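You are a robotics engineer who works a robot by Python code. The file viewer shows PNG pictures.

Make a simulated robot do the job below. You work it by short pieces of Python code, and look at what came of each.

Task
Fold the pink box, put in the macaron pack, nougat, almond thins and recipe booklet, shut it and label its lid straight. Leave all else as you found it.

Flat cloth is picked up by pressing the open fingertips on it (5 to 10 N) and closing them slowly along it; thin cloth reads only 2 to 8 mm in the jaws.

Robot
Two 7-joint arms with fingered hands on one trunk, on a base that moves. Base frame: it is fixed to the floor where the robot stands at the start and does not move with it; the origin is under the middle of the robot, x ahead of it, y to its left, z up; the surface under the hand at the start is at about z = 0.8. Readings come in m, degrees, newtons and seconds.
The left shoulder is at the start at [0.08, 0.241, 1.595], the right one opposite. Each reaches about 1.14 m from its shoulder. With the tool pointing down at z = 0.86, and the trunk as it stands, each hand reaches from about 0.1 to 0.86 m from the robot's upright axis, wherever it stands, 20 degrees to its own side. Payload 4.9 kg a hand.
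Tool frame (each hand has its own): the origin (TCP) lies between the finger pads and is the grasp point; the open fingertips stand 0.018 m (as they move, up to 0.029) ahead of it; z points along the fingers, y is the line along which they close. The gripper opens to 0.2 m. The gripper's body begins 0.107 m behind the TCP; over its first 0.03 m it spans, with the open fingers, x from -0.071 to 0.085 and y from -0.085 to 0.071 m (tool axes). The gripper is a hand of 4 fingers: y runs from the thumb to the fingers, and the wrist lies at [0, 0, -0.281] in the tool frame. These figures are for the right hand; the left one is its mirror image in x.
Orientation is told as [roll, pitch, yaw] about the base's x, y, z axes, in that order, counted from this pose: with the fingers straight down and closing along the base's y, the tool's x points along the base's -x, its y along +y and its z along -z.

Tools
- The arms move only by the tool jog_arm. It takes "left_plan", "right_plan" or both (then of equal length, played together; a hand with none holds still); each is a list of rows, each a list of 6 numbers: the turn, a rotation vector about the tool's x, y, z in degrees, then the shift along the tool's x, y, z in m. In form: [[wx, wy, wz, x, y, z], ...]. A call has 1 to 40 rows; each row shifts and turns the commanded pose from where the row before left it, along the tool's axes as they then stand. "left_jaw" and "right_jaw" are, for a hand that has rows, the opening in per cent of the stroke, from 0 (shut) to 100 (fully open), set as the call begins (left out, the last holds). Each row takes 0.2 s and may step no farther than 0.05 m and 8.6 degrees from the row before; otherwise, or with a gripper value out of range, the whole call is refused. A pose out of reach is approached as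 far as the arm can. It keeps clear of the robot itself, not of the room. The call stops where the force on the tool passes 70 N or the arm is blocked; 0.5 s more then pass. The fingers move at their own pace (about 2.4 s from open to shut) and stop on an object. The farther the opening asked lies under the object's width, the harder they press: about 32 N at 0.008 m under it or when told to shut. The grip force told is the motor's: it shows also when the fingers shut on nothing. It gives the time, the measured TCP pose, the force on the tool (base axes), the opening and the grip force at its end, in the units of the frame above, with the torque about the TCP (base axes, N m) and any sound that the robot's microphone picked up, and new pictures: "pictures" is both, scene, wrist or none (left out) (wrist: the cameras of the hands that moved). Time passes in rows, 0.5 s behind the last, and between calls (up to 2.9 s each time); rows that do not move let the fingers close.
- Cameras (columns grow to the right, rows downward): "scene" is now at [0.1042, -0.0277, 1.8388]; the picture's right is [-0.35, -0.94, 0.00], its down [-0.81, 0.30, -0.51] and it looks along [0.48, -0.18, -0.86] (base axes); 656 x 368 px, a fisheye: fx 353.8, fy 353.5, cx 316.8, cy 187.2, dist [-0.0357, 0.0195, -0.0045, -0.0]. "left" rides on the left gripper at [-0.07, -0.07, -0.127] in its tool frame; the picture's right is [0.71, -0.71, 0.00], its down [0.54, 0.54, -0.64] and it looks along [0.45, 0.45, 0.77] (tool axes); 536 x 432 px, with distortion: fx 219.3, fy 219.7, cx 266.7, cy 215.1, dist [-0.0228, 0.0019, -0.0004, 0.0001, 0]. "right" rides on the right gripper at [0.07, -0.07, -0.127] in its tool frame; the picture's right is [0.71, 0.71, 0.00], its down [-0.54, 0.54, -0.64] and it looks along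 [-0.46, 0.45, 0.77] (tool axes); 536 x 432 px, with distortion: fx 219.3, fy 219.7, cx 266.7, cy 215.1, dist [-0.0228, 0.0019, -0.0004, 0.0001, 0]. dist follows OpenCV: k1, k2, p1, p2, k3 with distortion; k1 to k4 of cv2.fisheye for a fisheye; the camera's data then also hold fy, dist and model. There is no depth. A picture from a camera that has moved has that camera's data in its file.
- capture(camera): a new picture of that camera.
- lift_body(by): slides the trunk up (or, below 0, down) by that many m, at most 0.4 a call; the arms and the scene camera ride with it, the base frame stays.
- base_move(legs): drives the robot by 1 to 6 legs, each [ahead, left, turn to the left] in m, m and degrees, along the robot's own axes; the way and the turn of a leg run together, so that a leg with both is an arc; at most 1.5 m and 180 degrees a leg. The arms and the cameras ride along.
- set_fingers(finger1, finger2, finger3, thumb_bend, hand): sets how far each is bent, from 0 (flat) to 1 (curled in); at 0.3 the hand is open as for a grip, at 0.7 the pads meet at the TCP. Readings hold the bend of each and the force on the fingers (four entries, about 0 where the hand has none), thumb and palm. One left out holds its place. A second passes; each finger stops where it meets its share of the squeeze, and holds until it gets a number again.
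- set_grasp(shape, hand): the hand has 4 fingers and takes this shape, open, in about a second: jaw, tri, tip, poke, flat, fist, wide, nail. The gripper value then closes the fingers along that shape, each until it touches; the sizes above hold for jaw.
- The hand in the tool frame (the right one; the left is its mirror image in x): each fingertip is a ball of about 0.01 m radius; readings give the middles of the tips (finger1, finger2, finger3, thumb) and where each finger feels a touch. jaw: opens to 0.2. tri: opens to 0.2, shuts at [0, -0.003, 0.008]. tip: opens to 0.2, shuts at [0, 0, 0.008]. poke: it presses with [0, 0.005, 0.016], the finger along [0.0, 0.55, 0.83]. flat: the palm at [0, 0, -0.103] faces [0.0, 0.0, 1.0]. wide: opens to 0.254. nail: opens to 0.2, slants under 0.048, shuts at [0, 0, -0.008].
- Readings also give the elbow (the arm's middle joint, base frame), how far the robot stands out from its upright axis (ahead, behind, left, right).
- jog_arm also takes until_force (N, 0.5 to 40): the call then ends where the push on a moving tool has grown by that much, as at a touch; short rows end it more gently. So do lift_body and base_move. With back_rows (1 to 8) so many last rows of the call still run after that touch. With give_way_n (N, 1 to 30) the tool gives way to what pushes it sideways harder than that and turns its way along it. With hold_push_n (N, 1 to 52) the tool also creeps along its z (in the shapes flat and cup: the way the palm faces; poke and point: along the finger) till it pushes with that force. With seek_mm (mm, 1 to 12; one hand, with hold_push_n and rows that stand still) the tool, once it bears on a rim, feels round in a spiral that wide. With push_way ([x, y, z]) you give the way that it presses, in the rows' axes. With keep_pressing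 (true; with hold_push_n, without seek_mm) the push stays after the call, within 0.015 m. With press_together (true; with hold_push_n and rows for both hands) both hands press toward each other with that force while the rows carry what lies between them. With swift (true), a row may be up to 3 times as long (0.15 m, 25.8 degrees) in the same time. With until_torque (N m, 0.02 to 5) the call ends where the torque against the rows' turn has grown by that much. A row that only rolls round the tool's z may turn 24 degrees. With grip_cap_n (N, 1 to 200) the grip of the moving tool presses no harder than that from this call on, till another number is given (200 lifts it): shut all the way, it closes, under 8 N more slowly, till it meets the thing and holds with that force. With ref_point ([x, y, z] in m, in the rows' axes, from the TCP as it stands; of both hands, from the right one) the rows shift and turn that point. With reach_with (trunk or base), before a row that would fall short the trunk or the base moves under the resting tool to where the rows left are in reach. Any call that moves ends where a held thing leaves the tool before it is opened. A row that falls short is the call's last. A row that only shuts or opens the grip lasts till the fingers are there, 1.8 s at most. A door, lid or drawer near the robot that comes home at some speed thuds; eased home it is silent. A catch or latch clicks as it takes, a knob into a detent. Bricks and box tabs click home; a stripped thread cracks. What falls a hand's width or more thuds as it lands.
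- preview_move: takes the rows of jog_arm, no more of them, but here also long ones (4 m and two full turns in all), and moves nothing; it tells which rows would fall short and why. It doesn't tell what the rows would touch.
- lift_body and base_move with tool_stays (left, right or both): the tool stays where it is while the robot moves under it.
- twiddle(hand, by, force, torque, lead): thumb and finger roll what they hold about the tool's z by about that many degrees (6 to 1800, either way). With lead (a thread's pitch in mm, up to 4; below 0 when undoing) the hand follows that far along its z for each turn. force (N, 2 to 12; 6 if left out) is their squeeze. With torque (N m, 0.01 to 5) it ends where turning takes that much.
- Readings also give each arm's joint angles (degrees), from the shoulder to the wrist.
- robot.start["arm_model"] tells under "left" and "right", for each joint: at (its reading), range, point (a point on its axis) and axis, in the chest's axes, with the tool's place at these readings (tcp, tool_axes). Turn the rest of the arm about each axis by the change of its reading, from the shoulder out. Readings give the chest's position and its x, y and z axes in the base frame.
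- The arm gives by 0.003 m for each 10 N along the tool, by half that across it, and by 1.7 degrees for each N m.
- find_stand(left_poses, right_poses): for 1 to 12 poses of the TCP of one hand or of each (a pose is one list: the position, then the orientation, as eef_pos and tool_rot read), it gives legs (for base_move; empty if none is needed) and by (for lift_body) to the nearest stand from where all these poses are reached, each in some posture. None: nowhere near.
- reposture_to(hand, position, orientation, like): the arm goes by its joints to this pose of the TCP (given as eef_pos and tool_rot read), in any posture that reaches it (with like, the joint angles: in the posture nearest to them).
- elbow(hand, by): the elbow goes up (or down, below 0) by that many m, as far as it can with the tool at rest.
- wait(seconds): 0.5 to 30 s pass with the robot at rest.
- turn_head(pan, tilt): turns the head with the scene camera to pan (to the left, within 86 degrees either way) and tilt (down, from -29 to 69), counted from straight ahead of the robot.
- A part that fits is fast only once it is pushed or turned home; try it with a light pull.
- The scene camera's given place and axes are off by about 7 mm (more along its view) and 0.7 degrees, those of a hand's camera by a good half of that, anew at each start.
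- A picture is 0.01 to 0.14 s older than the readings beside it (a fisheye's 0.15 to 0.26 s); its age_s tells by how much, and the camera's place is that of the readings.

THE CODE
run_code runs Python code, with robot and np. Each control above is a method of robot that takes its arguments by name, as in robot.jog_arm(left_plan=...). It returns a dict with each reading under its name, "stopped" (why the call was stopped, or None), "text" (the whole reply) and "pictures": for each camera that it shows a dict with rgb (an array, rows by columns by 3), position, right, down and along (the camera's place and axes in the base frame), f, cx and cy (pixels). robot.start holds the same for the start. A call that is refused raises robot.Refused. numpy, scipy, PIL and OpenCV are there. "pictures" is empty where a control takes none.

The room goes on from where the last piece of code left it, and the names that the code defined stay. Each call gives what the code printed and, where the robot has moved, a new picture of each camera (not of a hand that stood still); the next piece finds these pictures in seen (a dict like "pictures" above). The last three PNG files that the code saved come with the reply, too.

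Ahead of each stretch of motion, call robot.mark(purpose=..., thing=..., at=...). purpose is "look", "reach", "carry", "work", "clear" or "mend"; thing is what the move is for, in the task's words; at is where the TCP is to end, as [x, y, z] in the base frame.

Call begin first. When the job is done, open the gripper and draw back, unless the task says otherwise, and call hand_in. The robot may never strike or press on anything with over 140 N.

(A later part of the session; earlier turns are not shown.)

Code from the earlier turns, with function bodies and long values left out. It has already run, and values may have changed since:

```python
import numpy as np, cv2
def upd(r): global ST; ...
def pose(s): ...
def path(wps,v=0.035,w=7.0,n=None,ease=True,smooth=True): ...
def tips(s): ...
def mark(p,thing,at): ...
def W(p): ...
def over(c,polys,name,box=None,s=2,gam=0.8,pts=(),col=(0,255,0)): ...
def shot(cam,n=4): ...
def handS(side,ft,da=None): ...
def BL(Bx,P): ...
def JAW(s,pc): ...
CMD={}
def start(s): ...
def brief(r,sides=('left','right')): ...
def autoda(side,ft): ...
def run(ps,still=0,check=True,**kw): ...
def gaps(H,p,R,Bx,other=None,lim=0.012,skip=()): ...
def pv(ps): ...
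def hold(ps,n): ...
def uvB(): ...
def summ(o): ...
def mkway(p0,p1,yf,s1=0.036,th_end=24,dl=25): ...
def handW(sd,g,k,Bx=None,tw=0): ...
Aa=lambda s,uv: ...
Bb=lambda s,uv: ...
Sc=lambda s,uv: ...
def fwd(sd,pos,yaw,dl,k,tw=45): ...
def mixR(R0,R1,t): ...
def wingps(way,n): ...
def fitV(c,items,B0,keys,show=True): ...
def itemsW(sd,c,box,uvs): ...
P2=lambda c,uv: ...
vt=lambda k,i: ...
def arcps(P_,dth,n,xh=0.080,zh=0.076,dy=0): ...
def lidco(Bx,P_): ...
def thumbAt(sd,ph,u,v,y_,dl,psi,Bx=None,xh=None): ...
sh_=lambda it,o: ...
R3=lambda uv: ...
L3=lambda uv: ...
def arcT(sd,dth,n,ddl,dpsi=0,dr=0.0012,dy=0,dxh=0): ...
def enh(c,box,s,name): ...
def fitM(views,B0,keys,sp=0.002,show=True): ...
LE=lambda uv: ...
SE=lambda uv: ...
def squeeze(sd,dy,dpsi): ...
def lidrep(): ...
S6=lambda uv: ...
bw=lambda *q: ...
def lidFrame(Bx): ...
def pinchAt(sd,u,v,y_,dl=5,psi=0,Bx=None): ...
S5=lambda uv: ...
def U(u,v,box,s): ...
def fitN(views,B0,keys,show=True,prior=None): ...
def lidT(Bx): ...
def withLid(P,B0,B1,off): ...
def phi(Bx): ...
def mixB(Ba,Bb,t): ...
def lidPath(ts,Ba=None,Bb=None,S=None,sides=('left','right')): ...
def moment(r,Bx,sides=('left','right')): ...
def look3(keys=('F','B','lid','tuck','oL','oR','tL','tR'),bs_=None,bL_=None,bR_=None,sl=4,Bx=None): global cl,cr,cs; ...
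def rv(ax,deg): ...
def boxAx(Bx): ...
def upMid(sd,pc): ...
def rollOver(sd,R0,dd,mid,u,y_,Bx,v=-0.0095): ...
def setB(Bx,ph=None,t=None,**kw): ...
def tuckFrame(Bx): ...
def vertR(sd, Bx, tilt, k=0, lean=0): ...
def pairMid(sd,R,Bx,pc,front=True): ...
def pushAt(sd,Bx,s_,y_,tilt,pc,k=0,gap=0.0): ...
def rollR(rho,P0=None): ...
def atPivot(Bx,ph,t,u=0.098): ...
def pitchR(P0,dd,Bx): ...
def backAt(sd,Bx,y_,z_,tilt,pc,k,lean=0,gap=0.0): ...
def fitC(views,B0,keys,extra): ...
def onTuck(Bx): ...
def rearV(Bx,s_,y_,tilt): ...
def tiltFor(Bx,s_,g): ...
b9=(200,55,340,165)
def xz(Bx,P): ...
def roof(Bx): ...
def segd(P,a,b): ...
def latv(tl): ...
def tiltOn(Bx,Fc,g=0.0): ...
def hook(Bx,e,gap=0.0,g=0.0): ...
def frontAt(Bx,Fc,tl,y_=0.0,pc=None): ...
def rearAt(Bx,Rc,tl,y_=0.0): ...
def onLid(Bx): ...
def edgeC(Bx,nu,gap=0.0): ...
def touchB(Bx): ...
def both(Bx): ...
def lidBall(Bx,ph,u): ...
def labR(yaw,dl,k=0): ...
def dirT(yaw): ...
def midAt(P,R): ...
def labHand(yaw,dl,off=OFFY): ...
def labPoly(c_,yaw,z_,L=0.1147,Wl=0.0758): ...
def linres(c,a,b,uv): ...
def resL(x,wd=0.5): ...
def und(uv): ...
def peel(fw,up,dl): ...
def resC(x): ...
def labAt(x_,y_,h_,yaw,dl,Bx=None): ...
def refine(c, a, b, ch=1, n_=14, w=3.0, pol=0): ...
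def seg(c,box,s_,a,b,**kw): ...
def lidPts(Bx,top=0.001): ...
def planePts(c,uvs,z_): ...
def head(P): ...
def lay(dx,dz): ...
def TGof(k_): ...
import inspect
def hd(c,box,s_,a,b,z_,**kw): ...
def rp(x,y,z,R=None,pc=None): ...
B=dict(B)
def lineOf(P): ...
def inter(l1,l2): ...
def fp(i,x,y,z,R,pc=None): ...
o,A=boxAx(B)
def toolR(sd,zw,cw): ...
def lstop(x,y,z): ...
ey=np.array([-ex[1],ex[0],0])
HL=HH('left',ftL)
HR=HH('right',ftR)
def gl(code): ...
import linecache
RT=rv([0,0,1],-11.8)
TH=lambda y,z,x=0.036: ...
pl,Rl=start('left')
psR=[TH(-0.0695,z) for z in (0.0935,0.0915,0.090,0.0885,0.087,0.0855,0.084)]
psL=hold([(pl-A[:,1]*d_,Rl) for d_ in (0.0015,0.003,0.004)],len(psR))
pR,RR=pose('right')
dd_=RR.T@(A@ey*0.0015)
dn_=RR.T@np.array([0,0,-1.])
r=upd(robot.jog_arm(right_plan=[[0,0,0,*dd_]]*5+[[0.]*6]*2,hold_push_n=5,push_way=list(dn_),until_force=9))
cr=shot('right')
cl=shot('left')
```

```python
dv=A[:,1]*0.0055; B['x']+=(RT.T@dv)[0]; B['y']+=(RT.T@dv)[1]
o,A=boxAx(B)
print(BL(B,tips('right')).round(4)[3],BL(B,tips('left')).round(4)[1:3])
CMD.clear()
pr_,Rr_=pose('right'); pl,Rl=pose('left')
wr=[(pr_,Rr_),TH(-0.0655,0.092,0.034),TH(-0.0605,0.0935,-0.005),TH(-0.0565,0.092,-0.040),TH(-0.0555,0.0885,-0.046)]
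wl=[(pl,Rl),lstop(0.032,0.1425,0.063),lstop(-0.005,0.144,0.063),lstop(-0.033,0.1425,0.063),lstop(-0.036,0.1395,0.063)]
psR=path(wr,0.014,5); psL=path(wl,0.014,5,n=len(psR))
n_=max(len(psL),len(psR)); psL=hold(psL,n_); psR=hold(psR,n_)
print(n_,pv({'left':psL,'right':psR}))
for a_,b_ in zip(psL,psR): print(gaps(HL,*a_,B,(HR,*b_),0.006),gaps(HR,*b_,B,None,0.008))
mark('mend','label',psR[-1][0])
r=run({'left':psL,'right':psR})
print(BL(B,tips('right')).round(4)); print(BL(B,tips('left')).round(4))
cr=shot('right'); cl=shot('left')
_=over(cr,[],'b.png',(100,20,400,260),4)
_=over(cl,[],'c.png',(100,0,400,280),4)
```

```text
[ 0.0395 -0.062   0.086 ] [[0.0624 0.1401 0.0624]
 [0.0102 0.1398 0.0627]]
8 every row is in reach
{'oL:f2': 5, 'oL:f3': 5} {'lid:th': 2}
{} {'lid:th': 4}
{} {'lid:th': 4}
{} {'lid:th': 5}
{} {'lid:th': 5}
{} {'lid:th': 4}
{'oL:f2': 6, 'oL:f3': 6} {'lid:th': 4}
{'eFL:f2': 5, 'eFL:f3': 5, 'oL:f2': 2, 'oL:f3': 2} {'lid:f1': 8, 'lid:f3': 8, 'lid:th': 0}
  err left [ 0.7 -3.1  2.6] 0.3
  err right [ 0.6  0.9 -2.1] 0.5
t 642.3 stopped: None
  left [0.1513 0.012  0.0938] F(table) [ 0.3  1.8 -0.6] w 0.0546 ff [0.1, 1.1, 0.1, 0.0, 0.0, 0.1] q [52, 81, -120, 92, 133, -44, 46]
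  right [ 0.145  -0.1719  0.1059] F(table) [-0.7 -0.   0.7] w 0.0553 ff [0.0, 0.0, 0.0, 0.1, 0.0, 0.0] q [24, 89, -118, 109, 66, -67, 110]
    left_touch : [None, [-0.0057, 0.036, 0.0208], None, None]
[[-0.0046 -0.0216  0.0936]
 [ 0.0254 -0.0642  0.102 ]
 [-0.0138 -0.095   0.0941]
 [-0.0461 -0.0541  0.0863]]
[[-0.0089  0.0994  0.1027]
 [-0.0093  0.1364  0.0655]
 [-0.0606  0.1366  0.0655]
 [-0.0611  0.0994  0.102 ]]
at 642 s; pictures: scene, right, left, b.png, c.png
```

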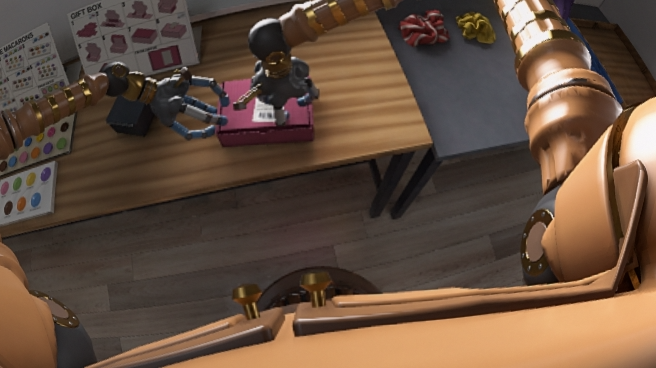

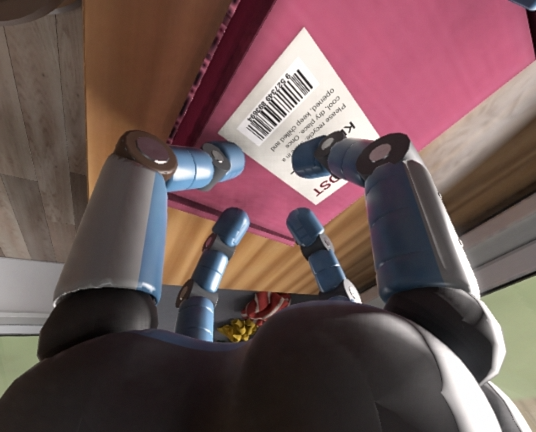

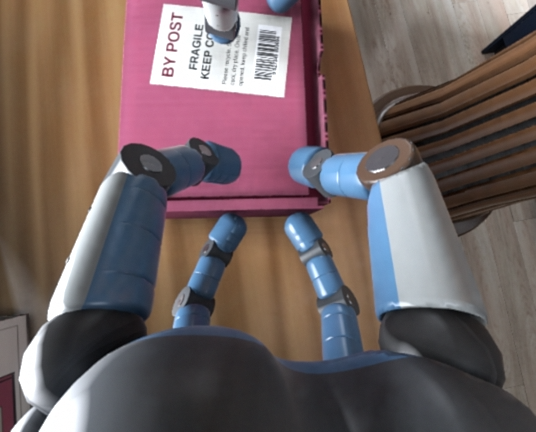

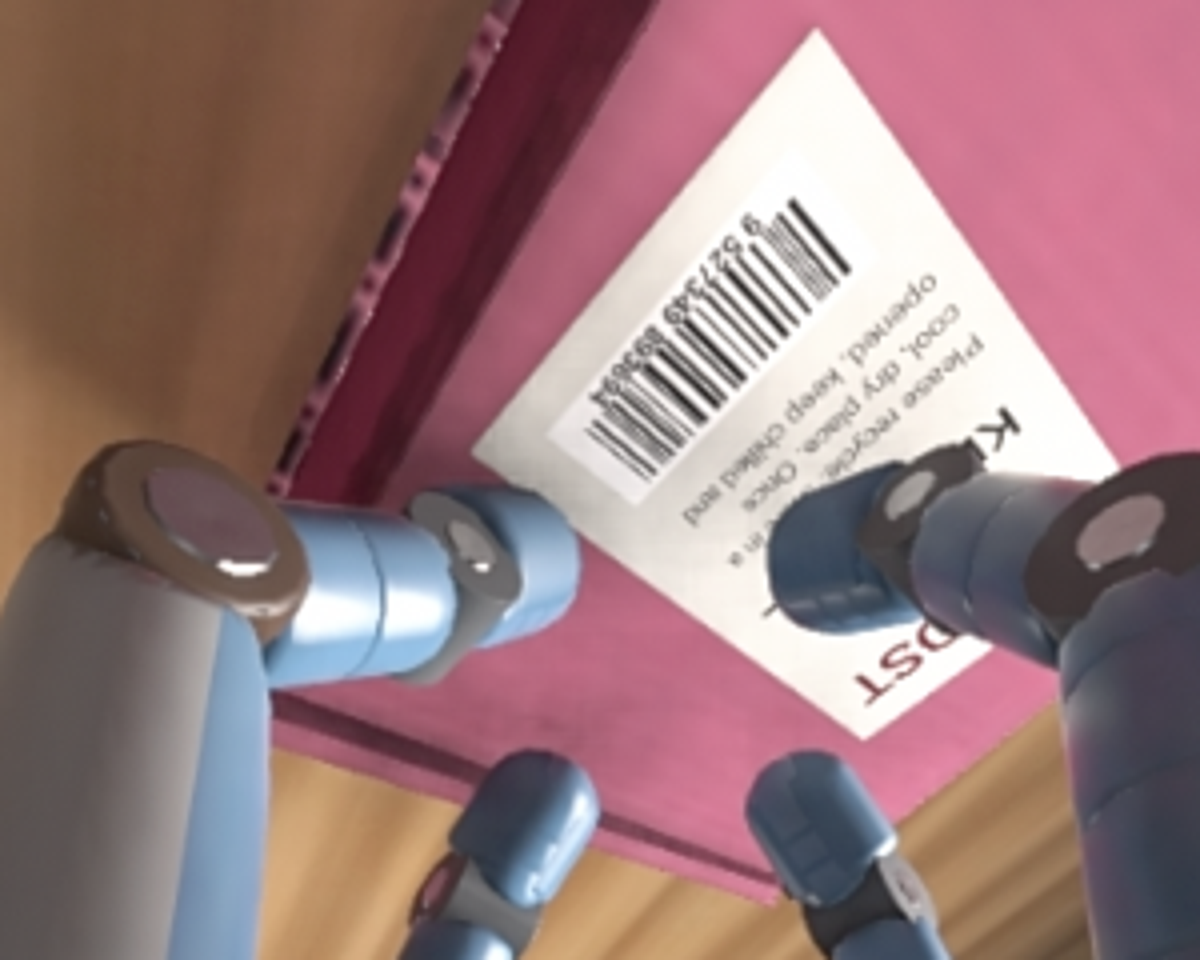

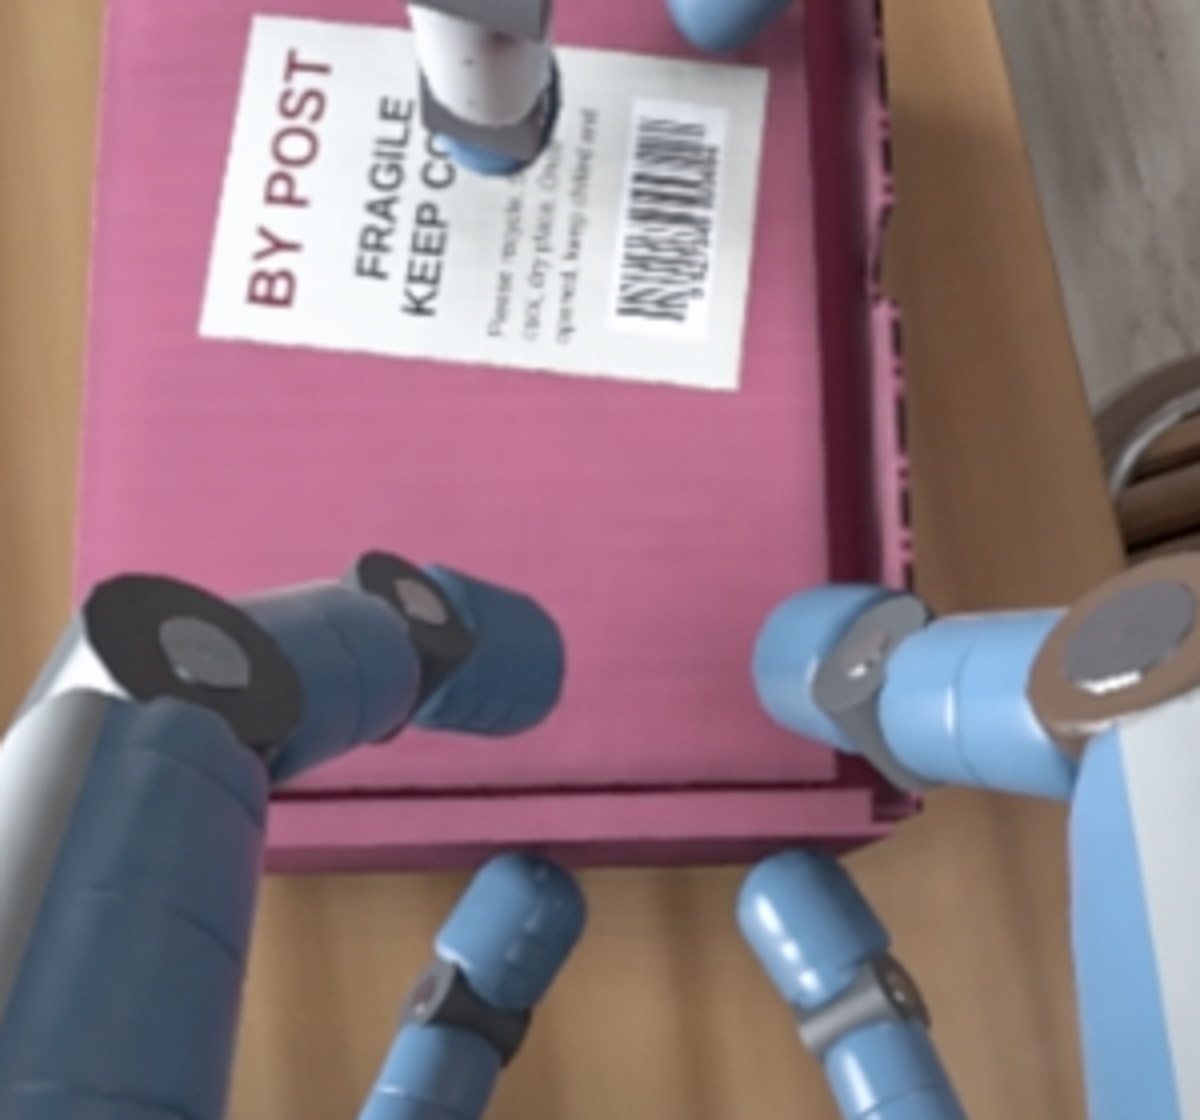

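```python
pR,RR=pose('right'); dd_=RR.T@(A@ey*0.0015); dn_=RR.T@np.array([0,0,-1.])
mark('mend','label',pR+A@ey*0.006)
r=upd(robot.jog_arm(right_plan=[[0.]*6]*3+[[0,0,0,*dd_]]*4+[[0.]*6]*2,hold_push_n=2.5,push_way=list(dn_)))
brief(r,('right','left')); print(r.get('right_mean force'),r.get('left_mean force'))
print(BL(B,tips('right')).round(4)); print(BL(B,tips('left')).round(4))
cr=shot('right'); cl=shot('left')
_=over(cr,[],'b.png',(100,20,400,260),4)
_=over(cl,[],'c.png',(100,0,400,280),4)
```

```text
t 644.7 stopped: None
  right [ 0.1462 -0.1678  0.1042] F(table) [-2.4 -6.   3.4] w 0.0544 ff [0.0, 0.0, 0.1, 0.0, 8.3, 0.0] q [23, 89, -118, 108, 66, -68, 110]
  left [0.1509 0.0142 0.0944] F(table) [1.1 3.1 0.5] w 0.0546 ff [0.0, 3.9, 0.0, 0.0, 0.0, 0.0] q [52, 81, -120, 92, 133, -44, 46]
    left_touch : [None, [-0.0058, 0.0362, 0.0191], None, None]
    right_touch : [None, None, None, [0.0052, -0.0382, 0.0193]]
[-3.52, -5.35, 3.42] [1.7, 2.82, 0.48]
[[-0.0043 -0.0175  0.0916]
 [ 0.0259 -0.0599  0.1002]
 [-0.0131 -0.0909  0.0926]
 [-0.0443 -0.0508  0.0846]]
[[-0.0096  0.1015  0.1032]
 [-0.0089  0.1393  0.0665]
 [-0.0615  0.1386  0.0662]
 [-0.0618  0.1013  0.1025]]
at 645 s; pictures: scene, right, b.png, c.png
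```

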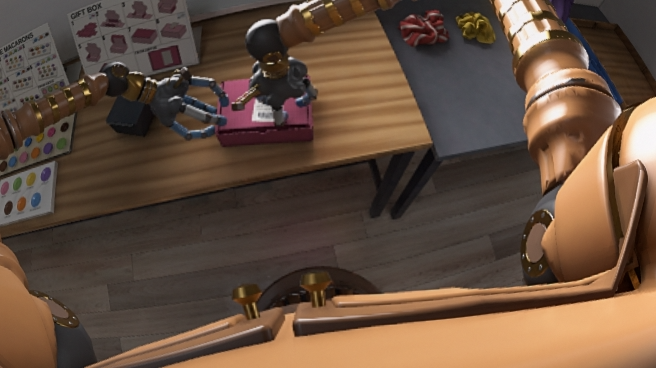

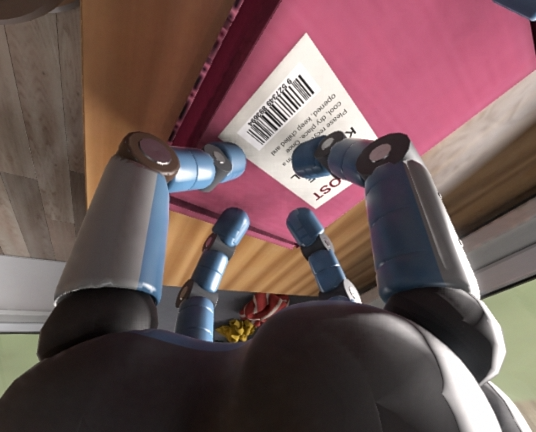

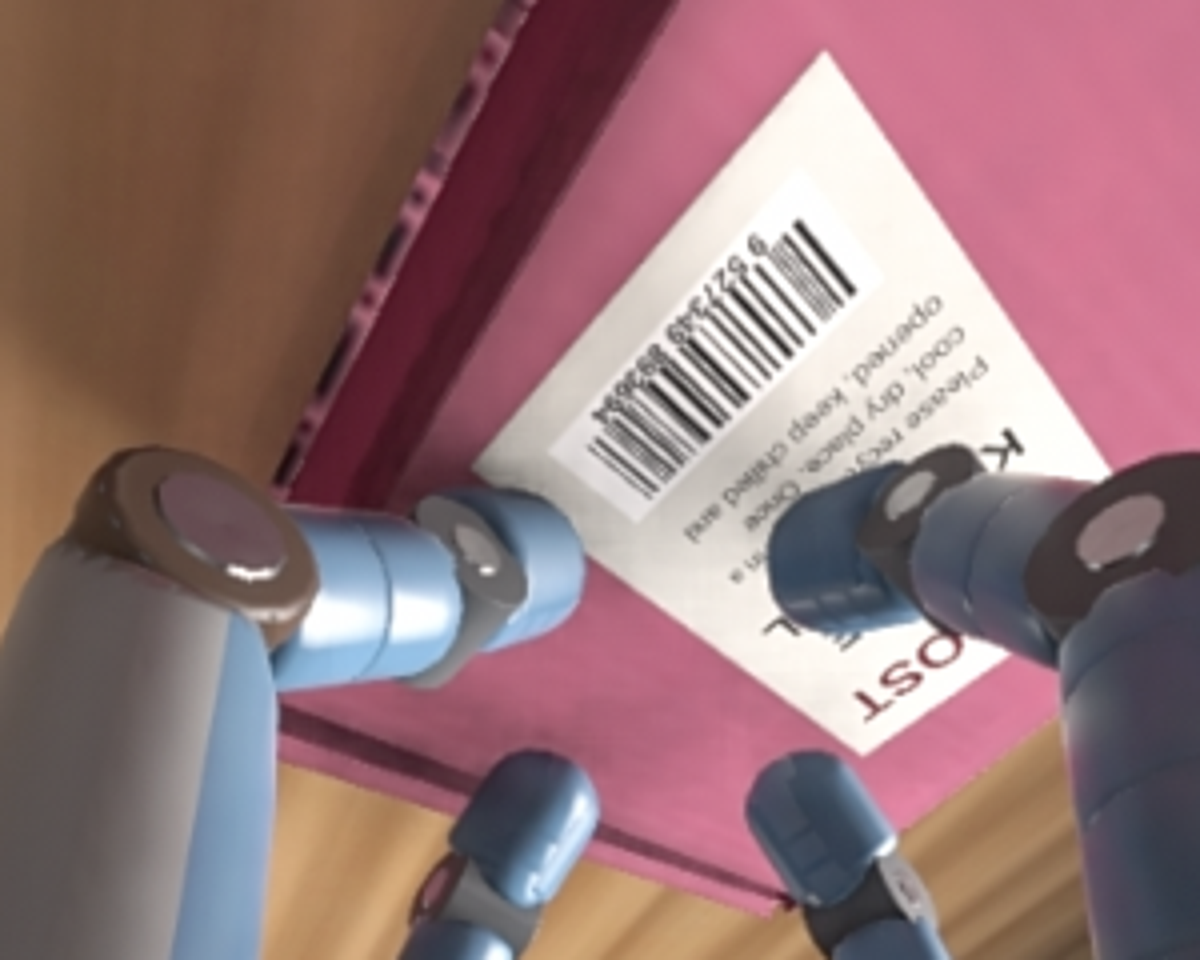

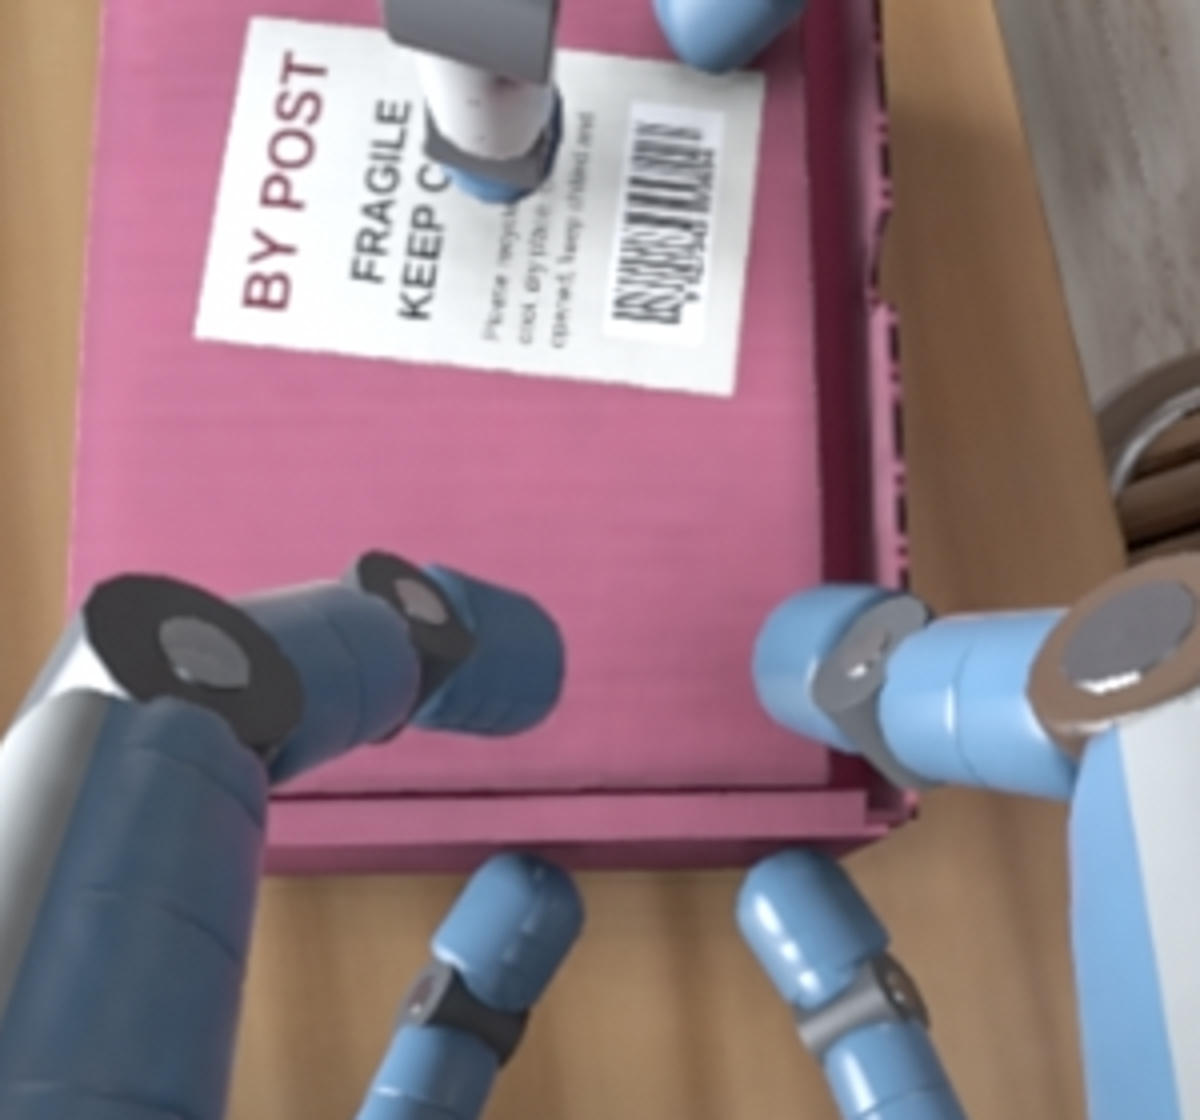

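```python
pR,RR=pose('right'); dd_=RR.T@np.array([0,0,0.00175])
mark('mend','label',pR+np.array([0,0,0.007]))
r=upd(robot.jog_arm(right_plan=[[0,0,0,*dd_]]*4+[[0.]*6]*2))
brief(r,('right','left')); print(r.get('right_mean force'),r.get('left_mean force'))
print(BL(B,tips('right')).round(4)); print(BL(B,tips('left')).round(4))
cr=shot('right'); cl=shot('left'); cs=shot('scene')
_=over(cs,[],'a.png',b9,9)
_=over(cr,[],'b.png',(100,20,400,260),4)
_=over(cl,[],'c.png',(100,0,400,280),4)
```

```text
t 646.2 stopped: None
  right [ 0.1469 -0.1666  0.1112] F(table) [-0.1  0.4 -0. ] w 0.0547 ff [0.0, 0.0, 0.0, 0.0, 0.0, 0.1] q [23, 89, -117, 109, 66, -68, 110]
  left [0.1515 0.0129 0.0948] F(table) [0.2 1.2 0.2] w 0.0545 ff [0.1, 0.8, 0.0, 0.1, 0.0, 0.0] q [52, 81, -120, 92, 133, -44, 46]
    left_touch : [None, [-0.0058, 0.0338, 0.0189], None, None]
[-0.04, 0.4, -0.01] [0.46, 1.17, 0.23]
[[-0.0036 -0.0161  0.099 ]
 [ 0.0263 -0.0588  0.1072]
 [-0.0129 -0.0895  0.0993]
 [-0.0438 -0.049   0.0916]]
[[-0.0089  0.1004  0.1037]
 [-0.0086  0.1374  0.0663]
 [-0.0607  0.1375  0.0665]
 [-0.0611  0.1003  0.103 ]]
at 646 s; pictures: scene, right, a.png, b.png, c.png
```

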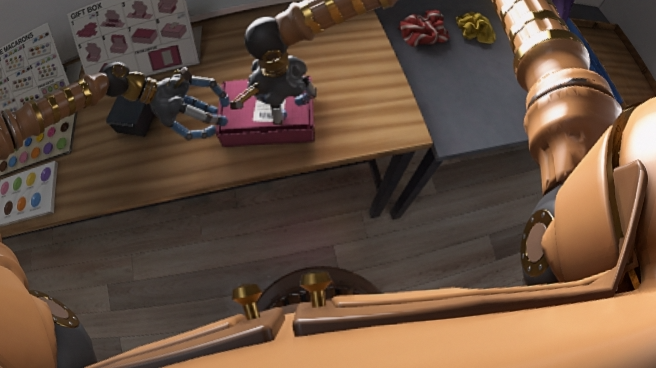

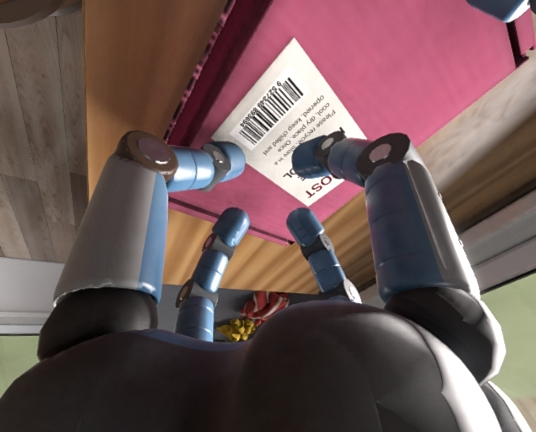

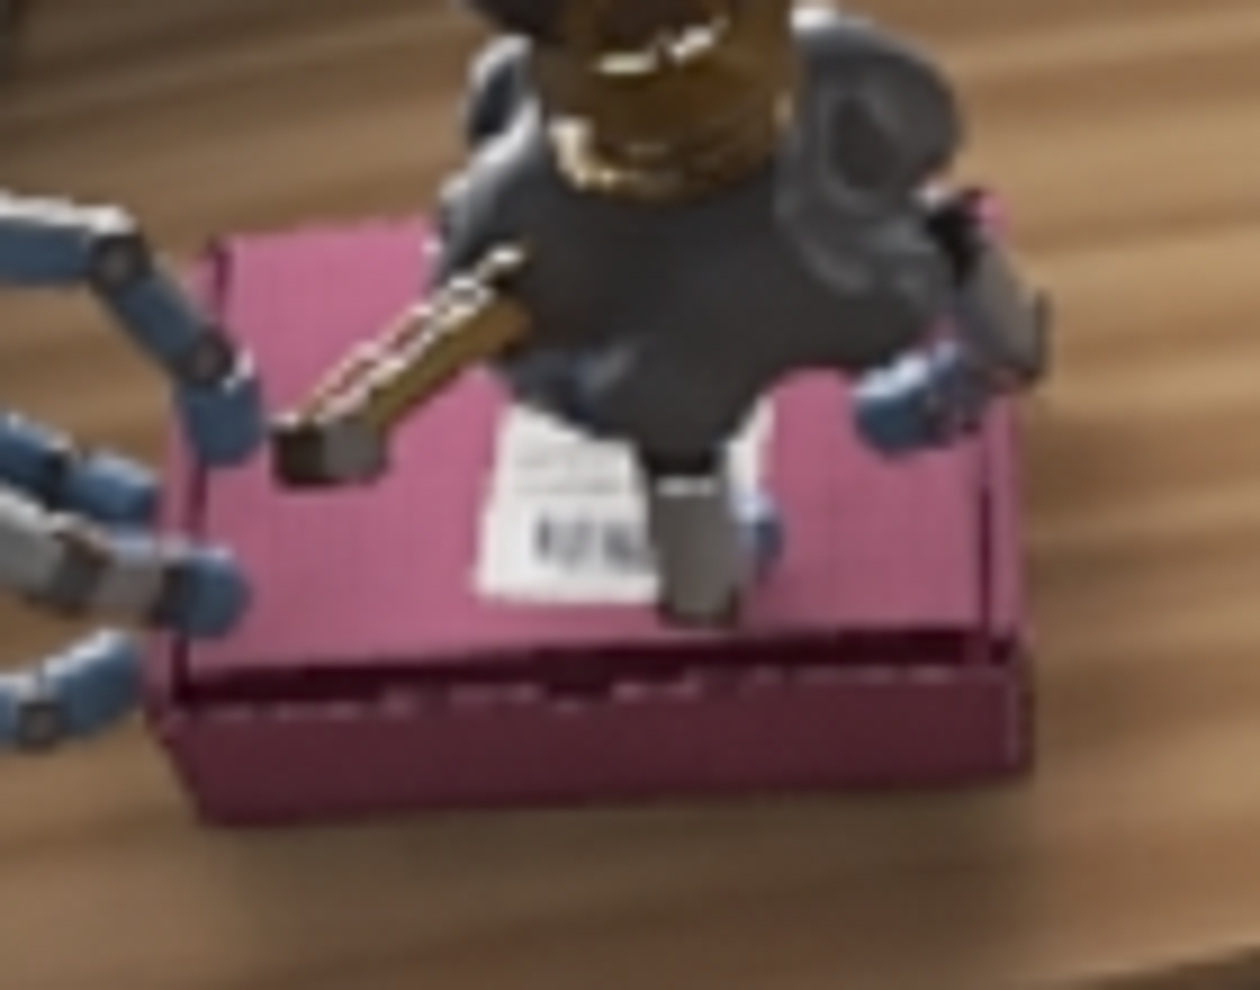

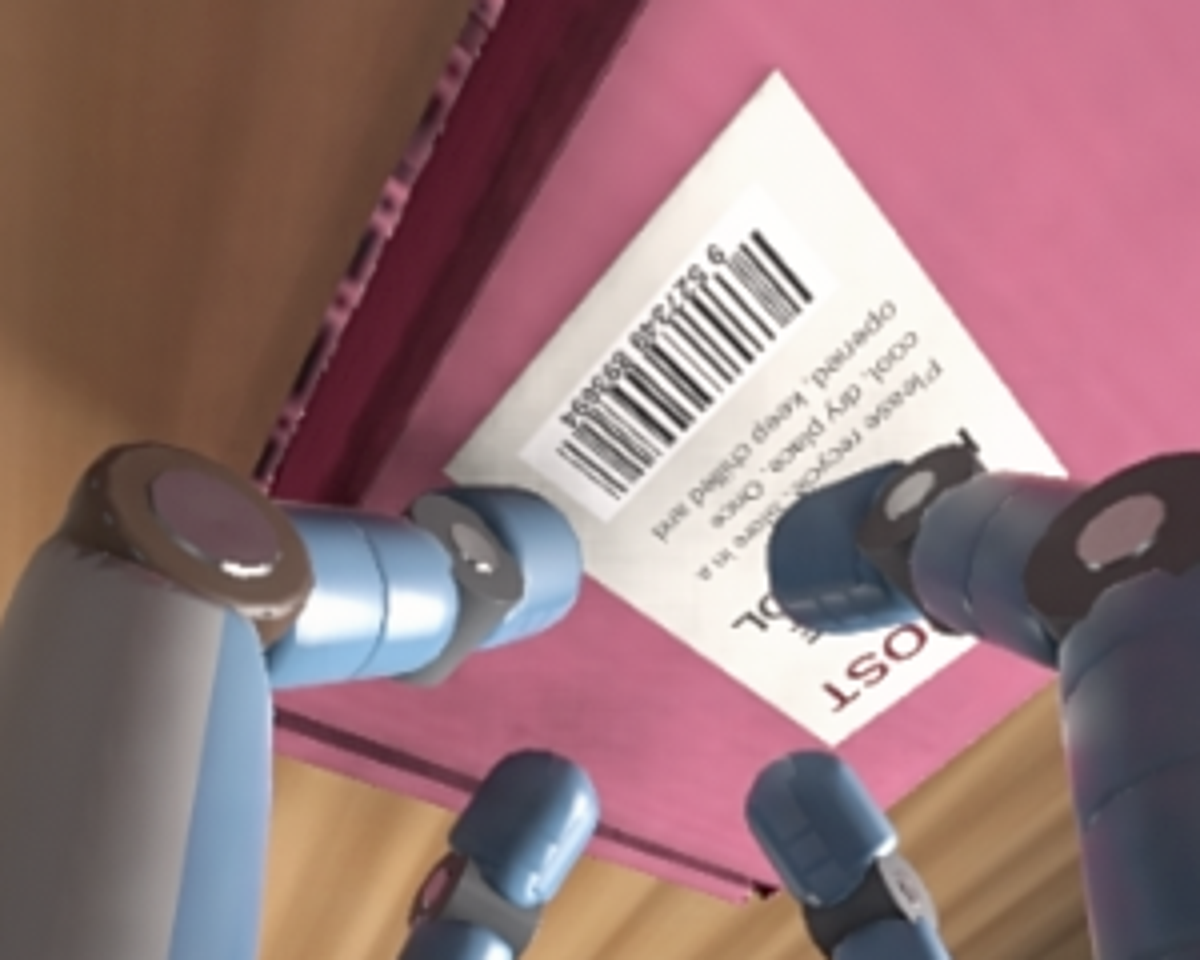

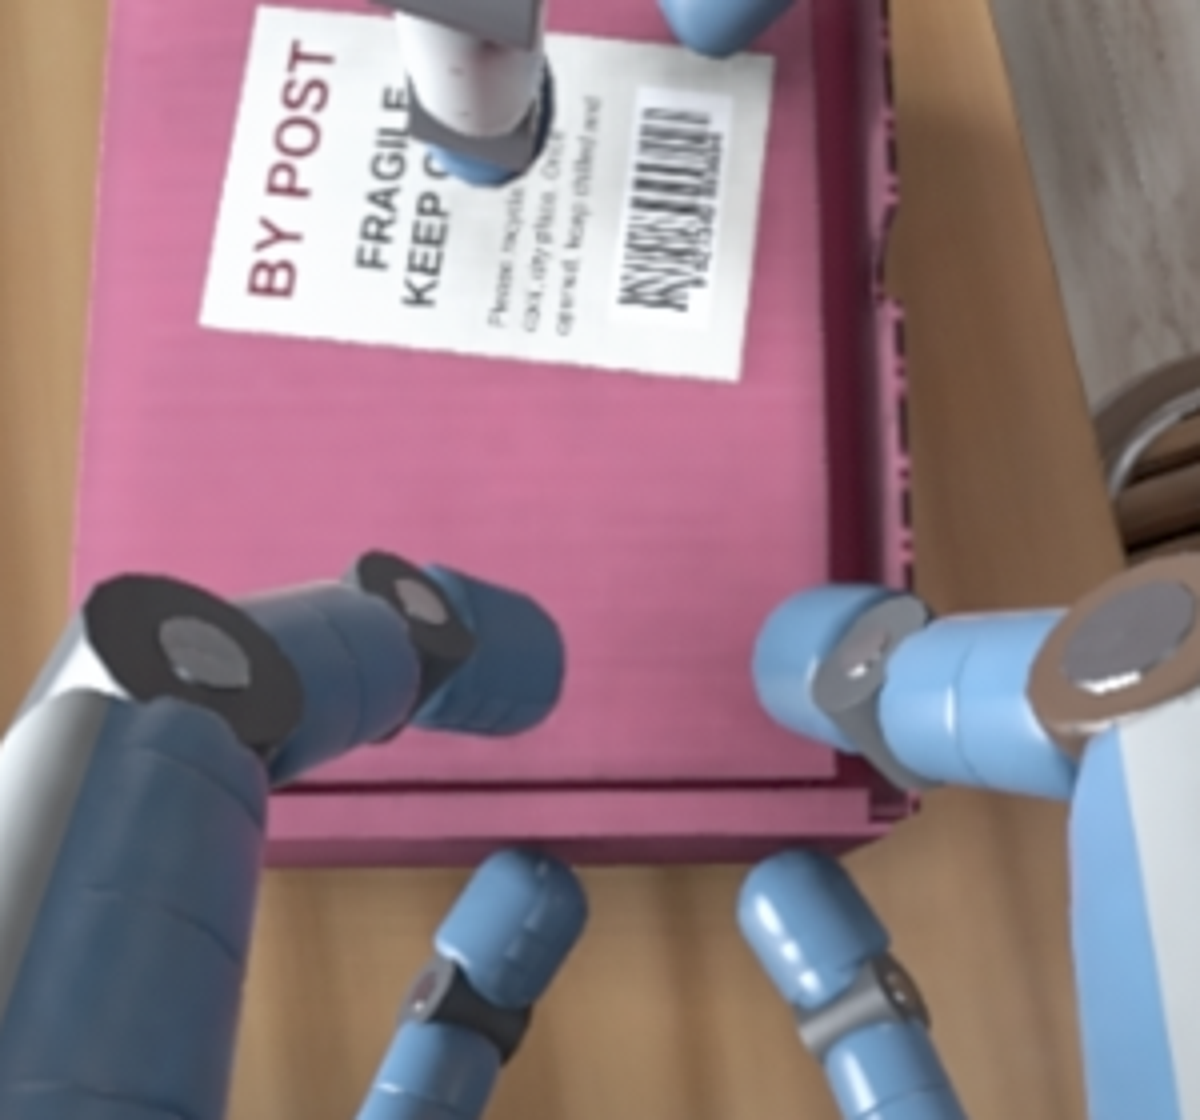

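```python
cr=shot('right',8); cl=shot('left',8); cs=shot('scene',8)
bA=(100,20,400,260); bB=(100,0,400,280)
def prof(c,box,s_,a,b,z_,n=24):
    uv=refine(c,U(*a,box,s_),U(*b,box,s_),ch=1,n_=n); P=planePts(c,uv,z_); Q=BL(B,np.array([W(p) for p in P]))
    k_=len(Q)//2; m,dv=lineOf(Q[:k_]); nn=np.array([-dv[1],dv[0]])
    return np.c_[(Q[:,:2]@np.array([1,0])),(Q[:,:2]-m)@nn*1000].round(3)
print(prof(cl,bB,4,(210,326),(730,380),0.082).T)
print(prof(cr,bA,4,(1060,465),(785,80),0.078).T)
_=over(cr,[],'b.png',(190,20,330,160),8)
_=over(cl,[],'c.png',(220,0,330,110),10)
_=over(cs,[],'a.png',(240,95,300,140),18)
```

```text
[[ 0.058  0.053  0.048  0.043  0.038  0.034  0.029  0.024  0.019  0.014
   0.01   0.005  0.    -0.005 -0.009 -0.014 -0.019 -0.023 -0.028 -0.033
  -0.037 -0.042 -0.047 -0.051]
 [ 0.131 -0.149 -0.07  -0.004  0.012  0.144 -0.125  0.058  0.036 -0.026
   0.099 -0.105  0.148  0.025  0.172  0.073  0.395  0.232  0.075  0.255
   0.138  0.464  0.338  0.245]]
[[ 0.035  0.03   0.025  0.02   0.015  0.01   0.006  0.001 -0.003 -0.007
  -0.011 -0.015 -0.018 -0.022 -0.025 -0.029 -0.032 -0.035 -0.038 -0.041
  -0.044 -0.047 -0.05  -0.053]
 [ 0.031 -0.055  0.006  0.005 -0.014  0.02  -0.021  0.034  0.018  0.018
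  -0.017 -0.025 -0.038  0.001 -0.067 -0.05  -0.057 -0.061 -0.009 -0.083
  -0.045 -0.068 -0.082 -0.072]]
at 646 s; pictures: b.png, c.png, a.png
```

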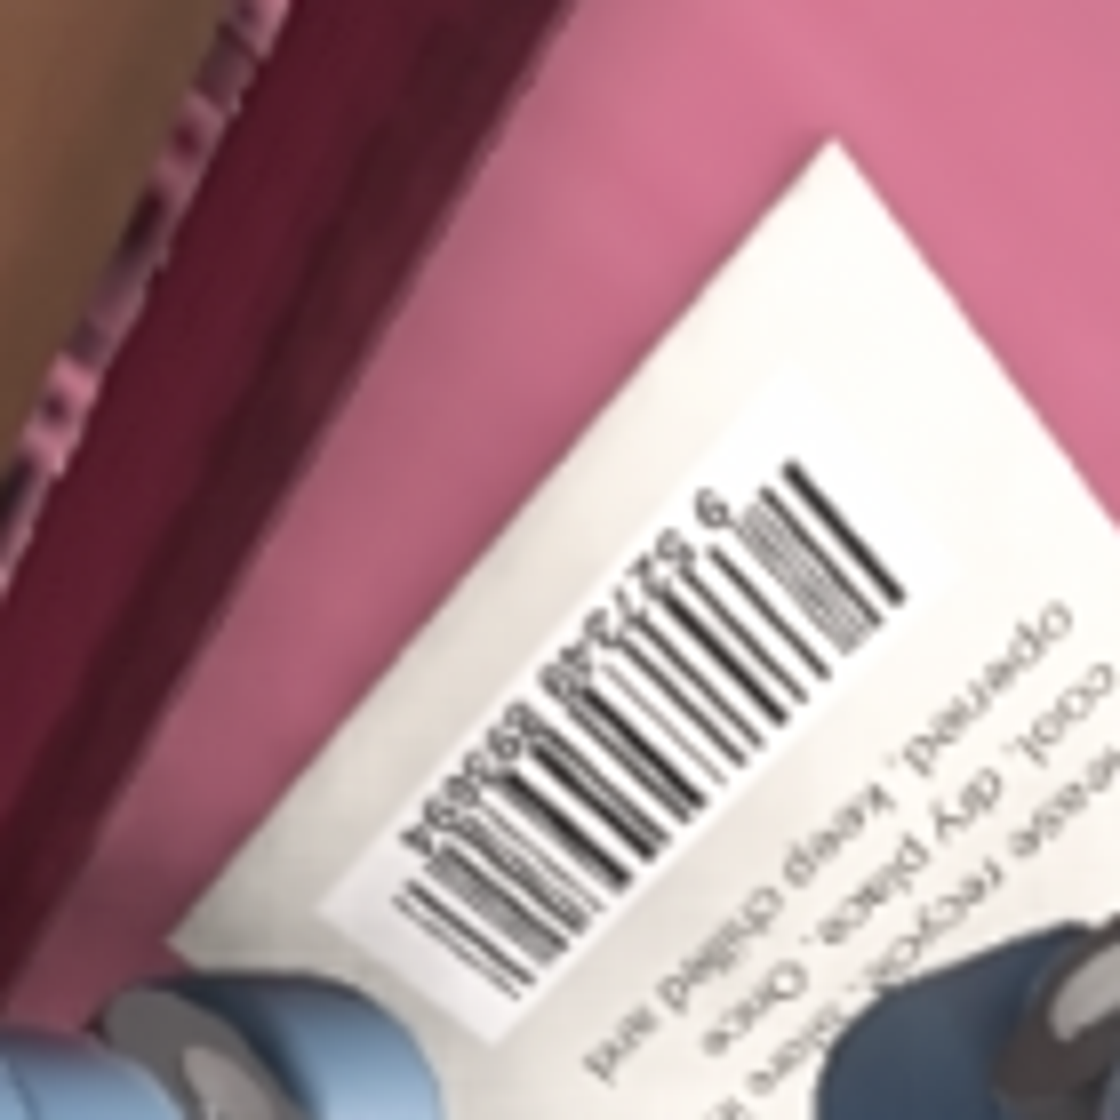

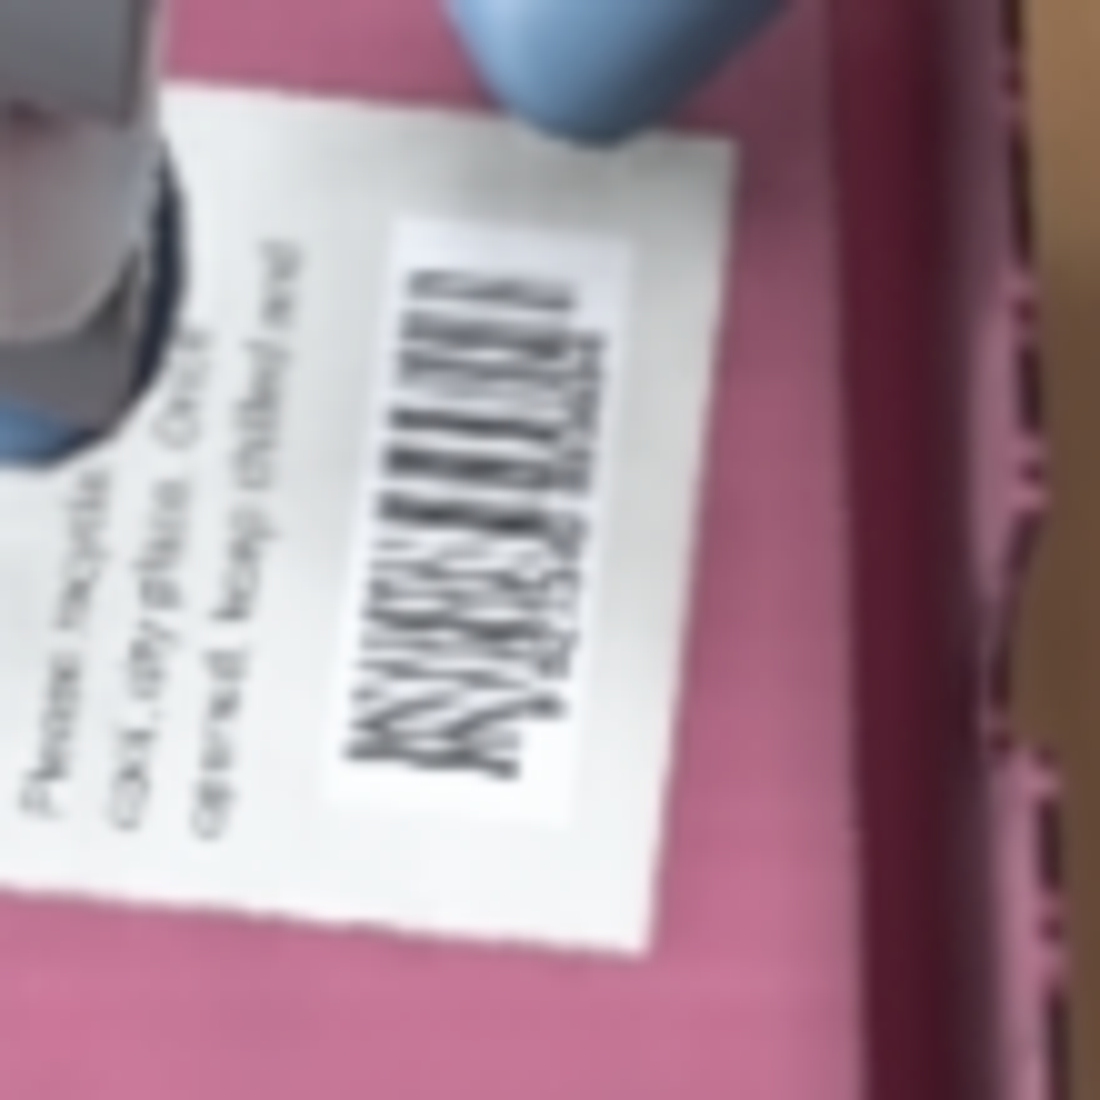

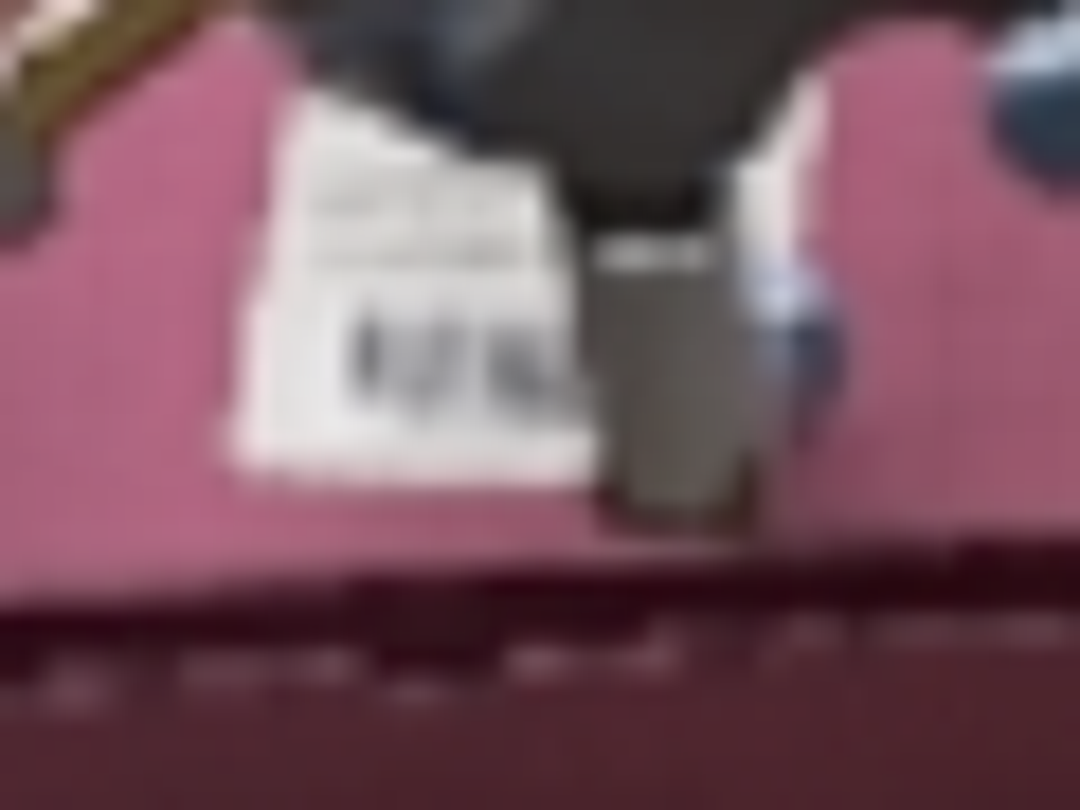

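```python
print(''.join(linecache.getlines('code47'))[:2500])
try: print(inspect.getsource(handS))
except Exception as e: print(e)
for pc in (0,10,27,38,60,100): print(pc,np.round(autoda('right',np.array(JAW('right',pc),float)),1), np.array(JAW('right',pc)).round(4)[1])
print(robot.start['text'][:3000])
```

```text
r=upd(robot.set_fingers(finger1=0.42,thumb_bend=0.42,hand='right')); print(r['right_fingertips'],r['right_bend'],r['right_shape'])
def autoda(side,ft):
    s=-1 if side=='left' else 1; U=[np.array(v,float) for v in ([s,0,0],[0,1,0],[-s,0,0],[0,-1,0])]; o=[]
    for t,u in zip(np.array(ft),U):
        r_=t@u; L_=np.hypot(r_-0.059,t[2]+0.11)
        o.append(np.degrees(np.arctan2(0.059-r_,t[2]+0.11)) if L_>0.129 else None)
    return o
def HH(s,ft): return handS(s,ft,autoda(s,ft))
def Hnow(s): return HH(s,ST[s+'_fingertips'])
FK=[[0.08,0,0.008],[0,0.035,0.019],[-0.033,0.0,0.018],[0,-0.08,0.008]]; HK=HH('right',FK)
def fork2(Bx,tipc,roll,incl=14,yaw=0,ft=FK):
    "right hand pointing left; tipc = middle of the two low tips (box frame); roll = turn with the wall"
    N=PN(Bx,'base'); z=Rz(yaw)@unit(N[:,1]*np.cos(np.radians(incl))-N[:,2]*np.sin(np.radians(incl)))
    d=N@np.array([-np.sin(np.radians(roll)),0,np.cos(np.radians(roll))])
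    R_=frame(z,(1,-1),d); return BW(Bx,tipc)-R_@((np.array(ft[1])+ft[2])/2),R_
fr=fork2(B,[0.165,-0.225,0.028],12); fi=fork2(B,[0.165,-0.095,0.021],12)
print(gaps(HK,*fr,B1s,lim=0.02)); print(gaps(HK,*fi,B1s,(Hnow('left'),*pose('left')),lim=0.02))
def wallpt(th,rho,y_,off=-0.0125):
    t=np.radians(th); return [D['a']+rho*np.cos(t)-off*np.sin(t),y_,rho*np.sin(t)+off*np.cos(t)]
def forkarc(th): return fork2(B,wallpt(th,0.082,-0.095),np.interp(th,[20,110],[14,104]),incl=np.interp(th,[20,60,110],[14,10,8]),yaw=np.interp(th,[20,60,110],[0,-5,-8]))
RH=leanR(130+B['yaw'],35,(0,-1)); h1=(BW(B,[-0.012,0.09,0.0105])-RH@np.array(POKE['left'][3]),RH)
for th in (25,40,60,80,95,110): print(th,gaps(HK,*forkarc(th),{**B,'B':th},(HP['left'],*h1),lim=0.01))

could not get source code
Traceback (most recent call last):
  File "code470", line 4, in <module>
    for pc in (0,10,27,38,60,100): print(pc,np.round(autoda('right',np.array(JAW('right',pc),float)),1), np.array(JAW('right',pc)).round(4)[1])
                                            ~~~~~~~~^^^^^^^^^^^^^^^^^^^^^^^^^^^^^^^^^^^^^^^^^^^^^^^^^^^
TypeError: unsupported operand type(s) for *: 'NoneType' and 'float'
at 646 s; pictures: none, as the robot has not moved
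```

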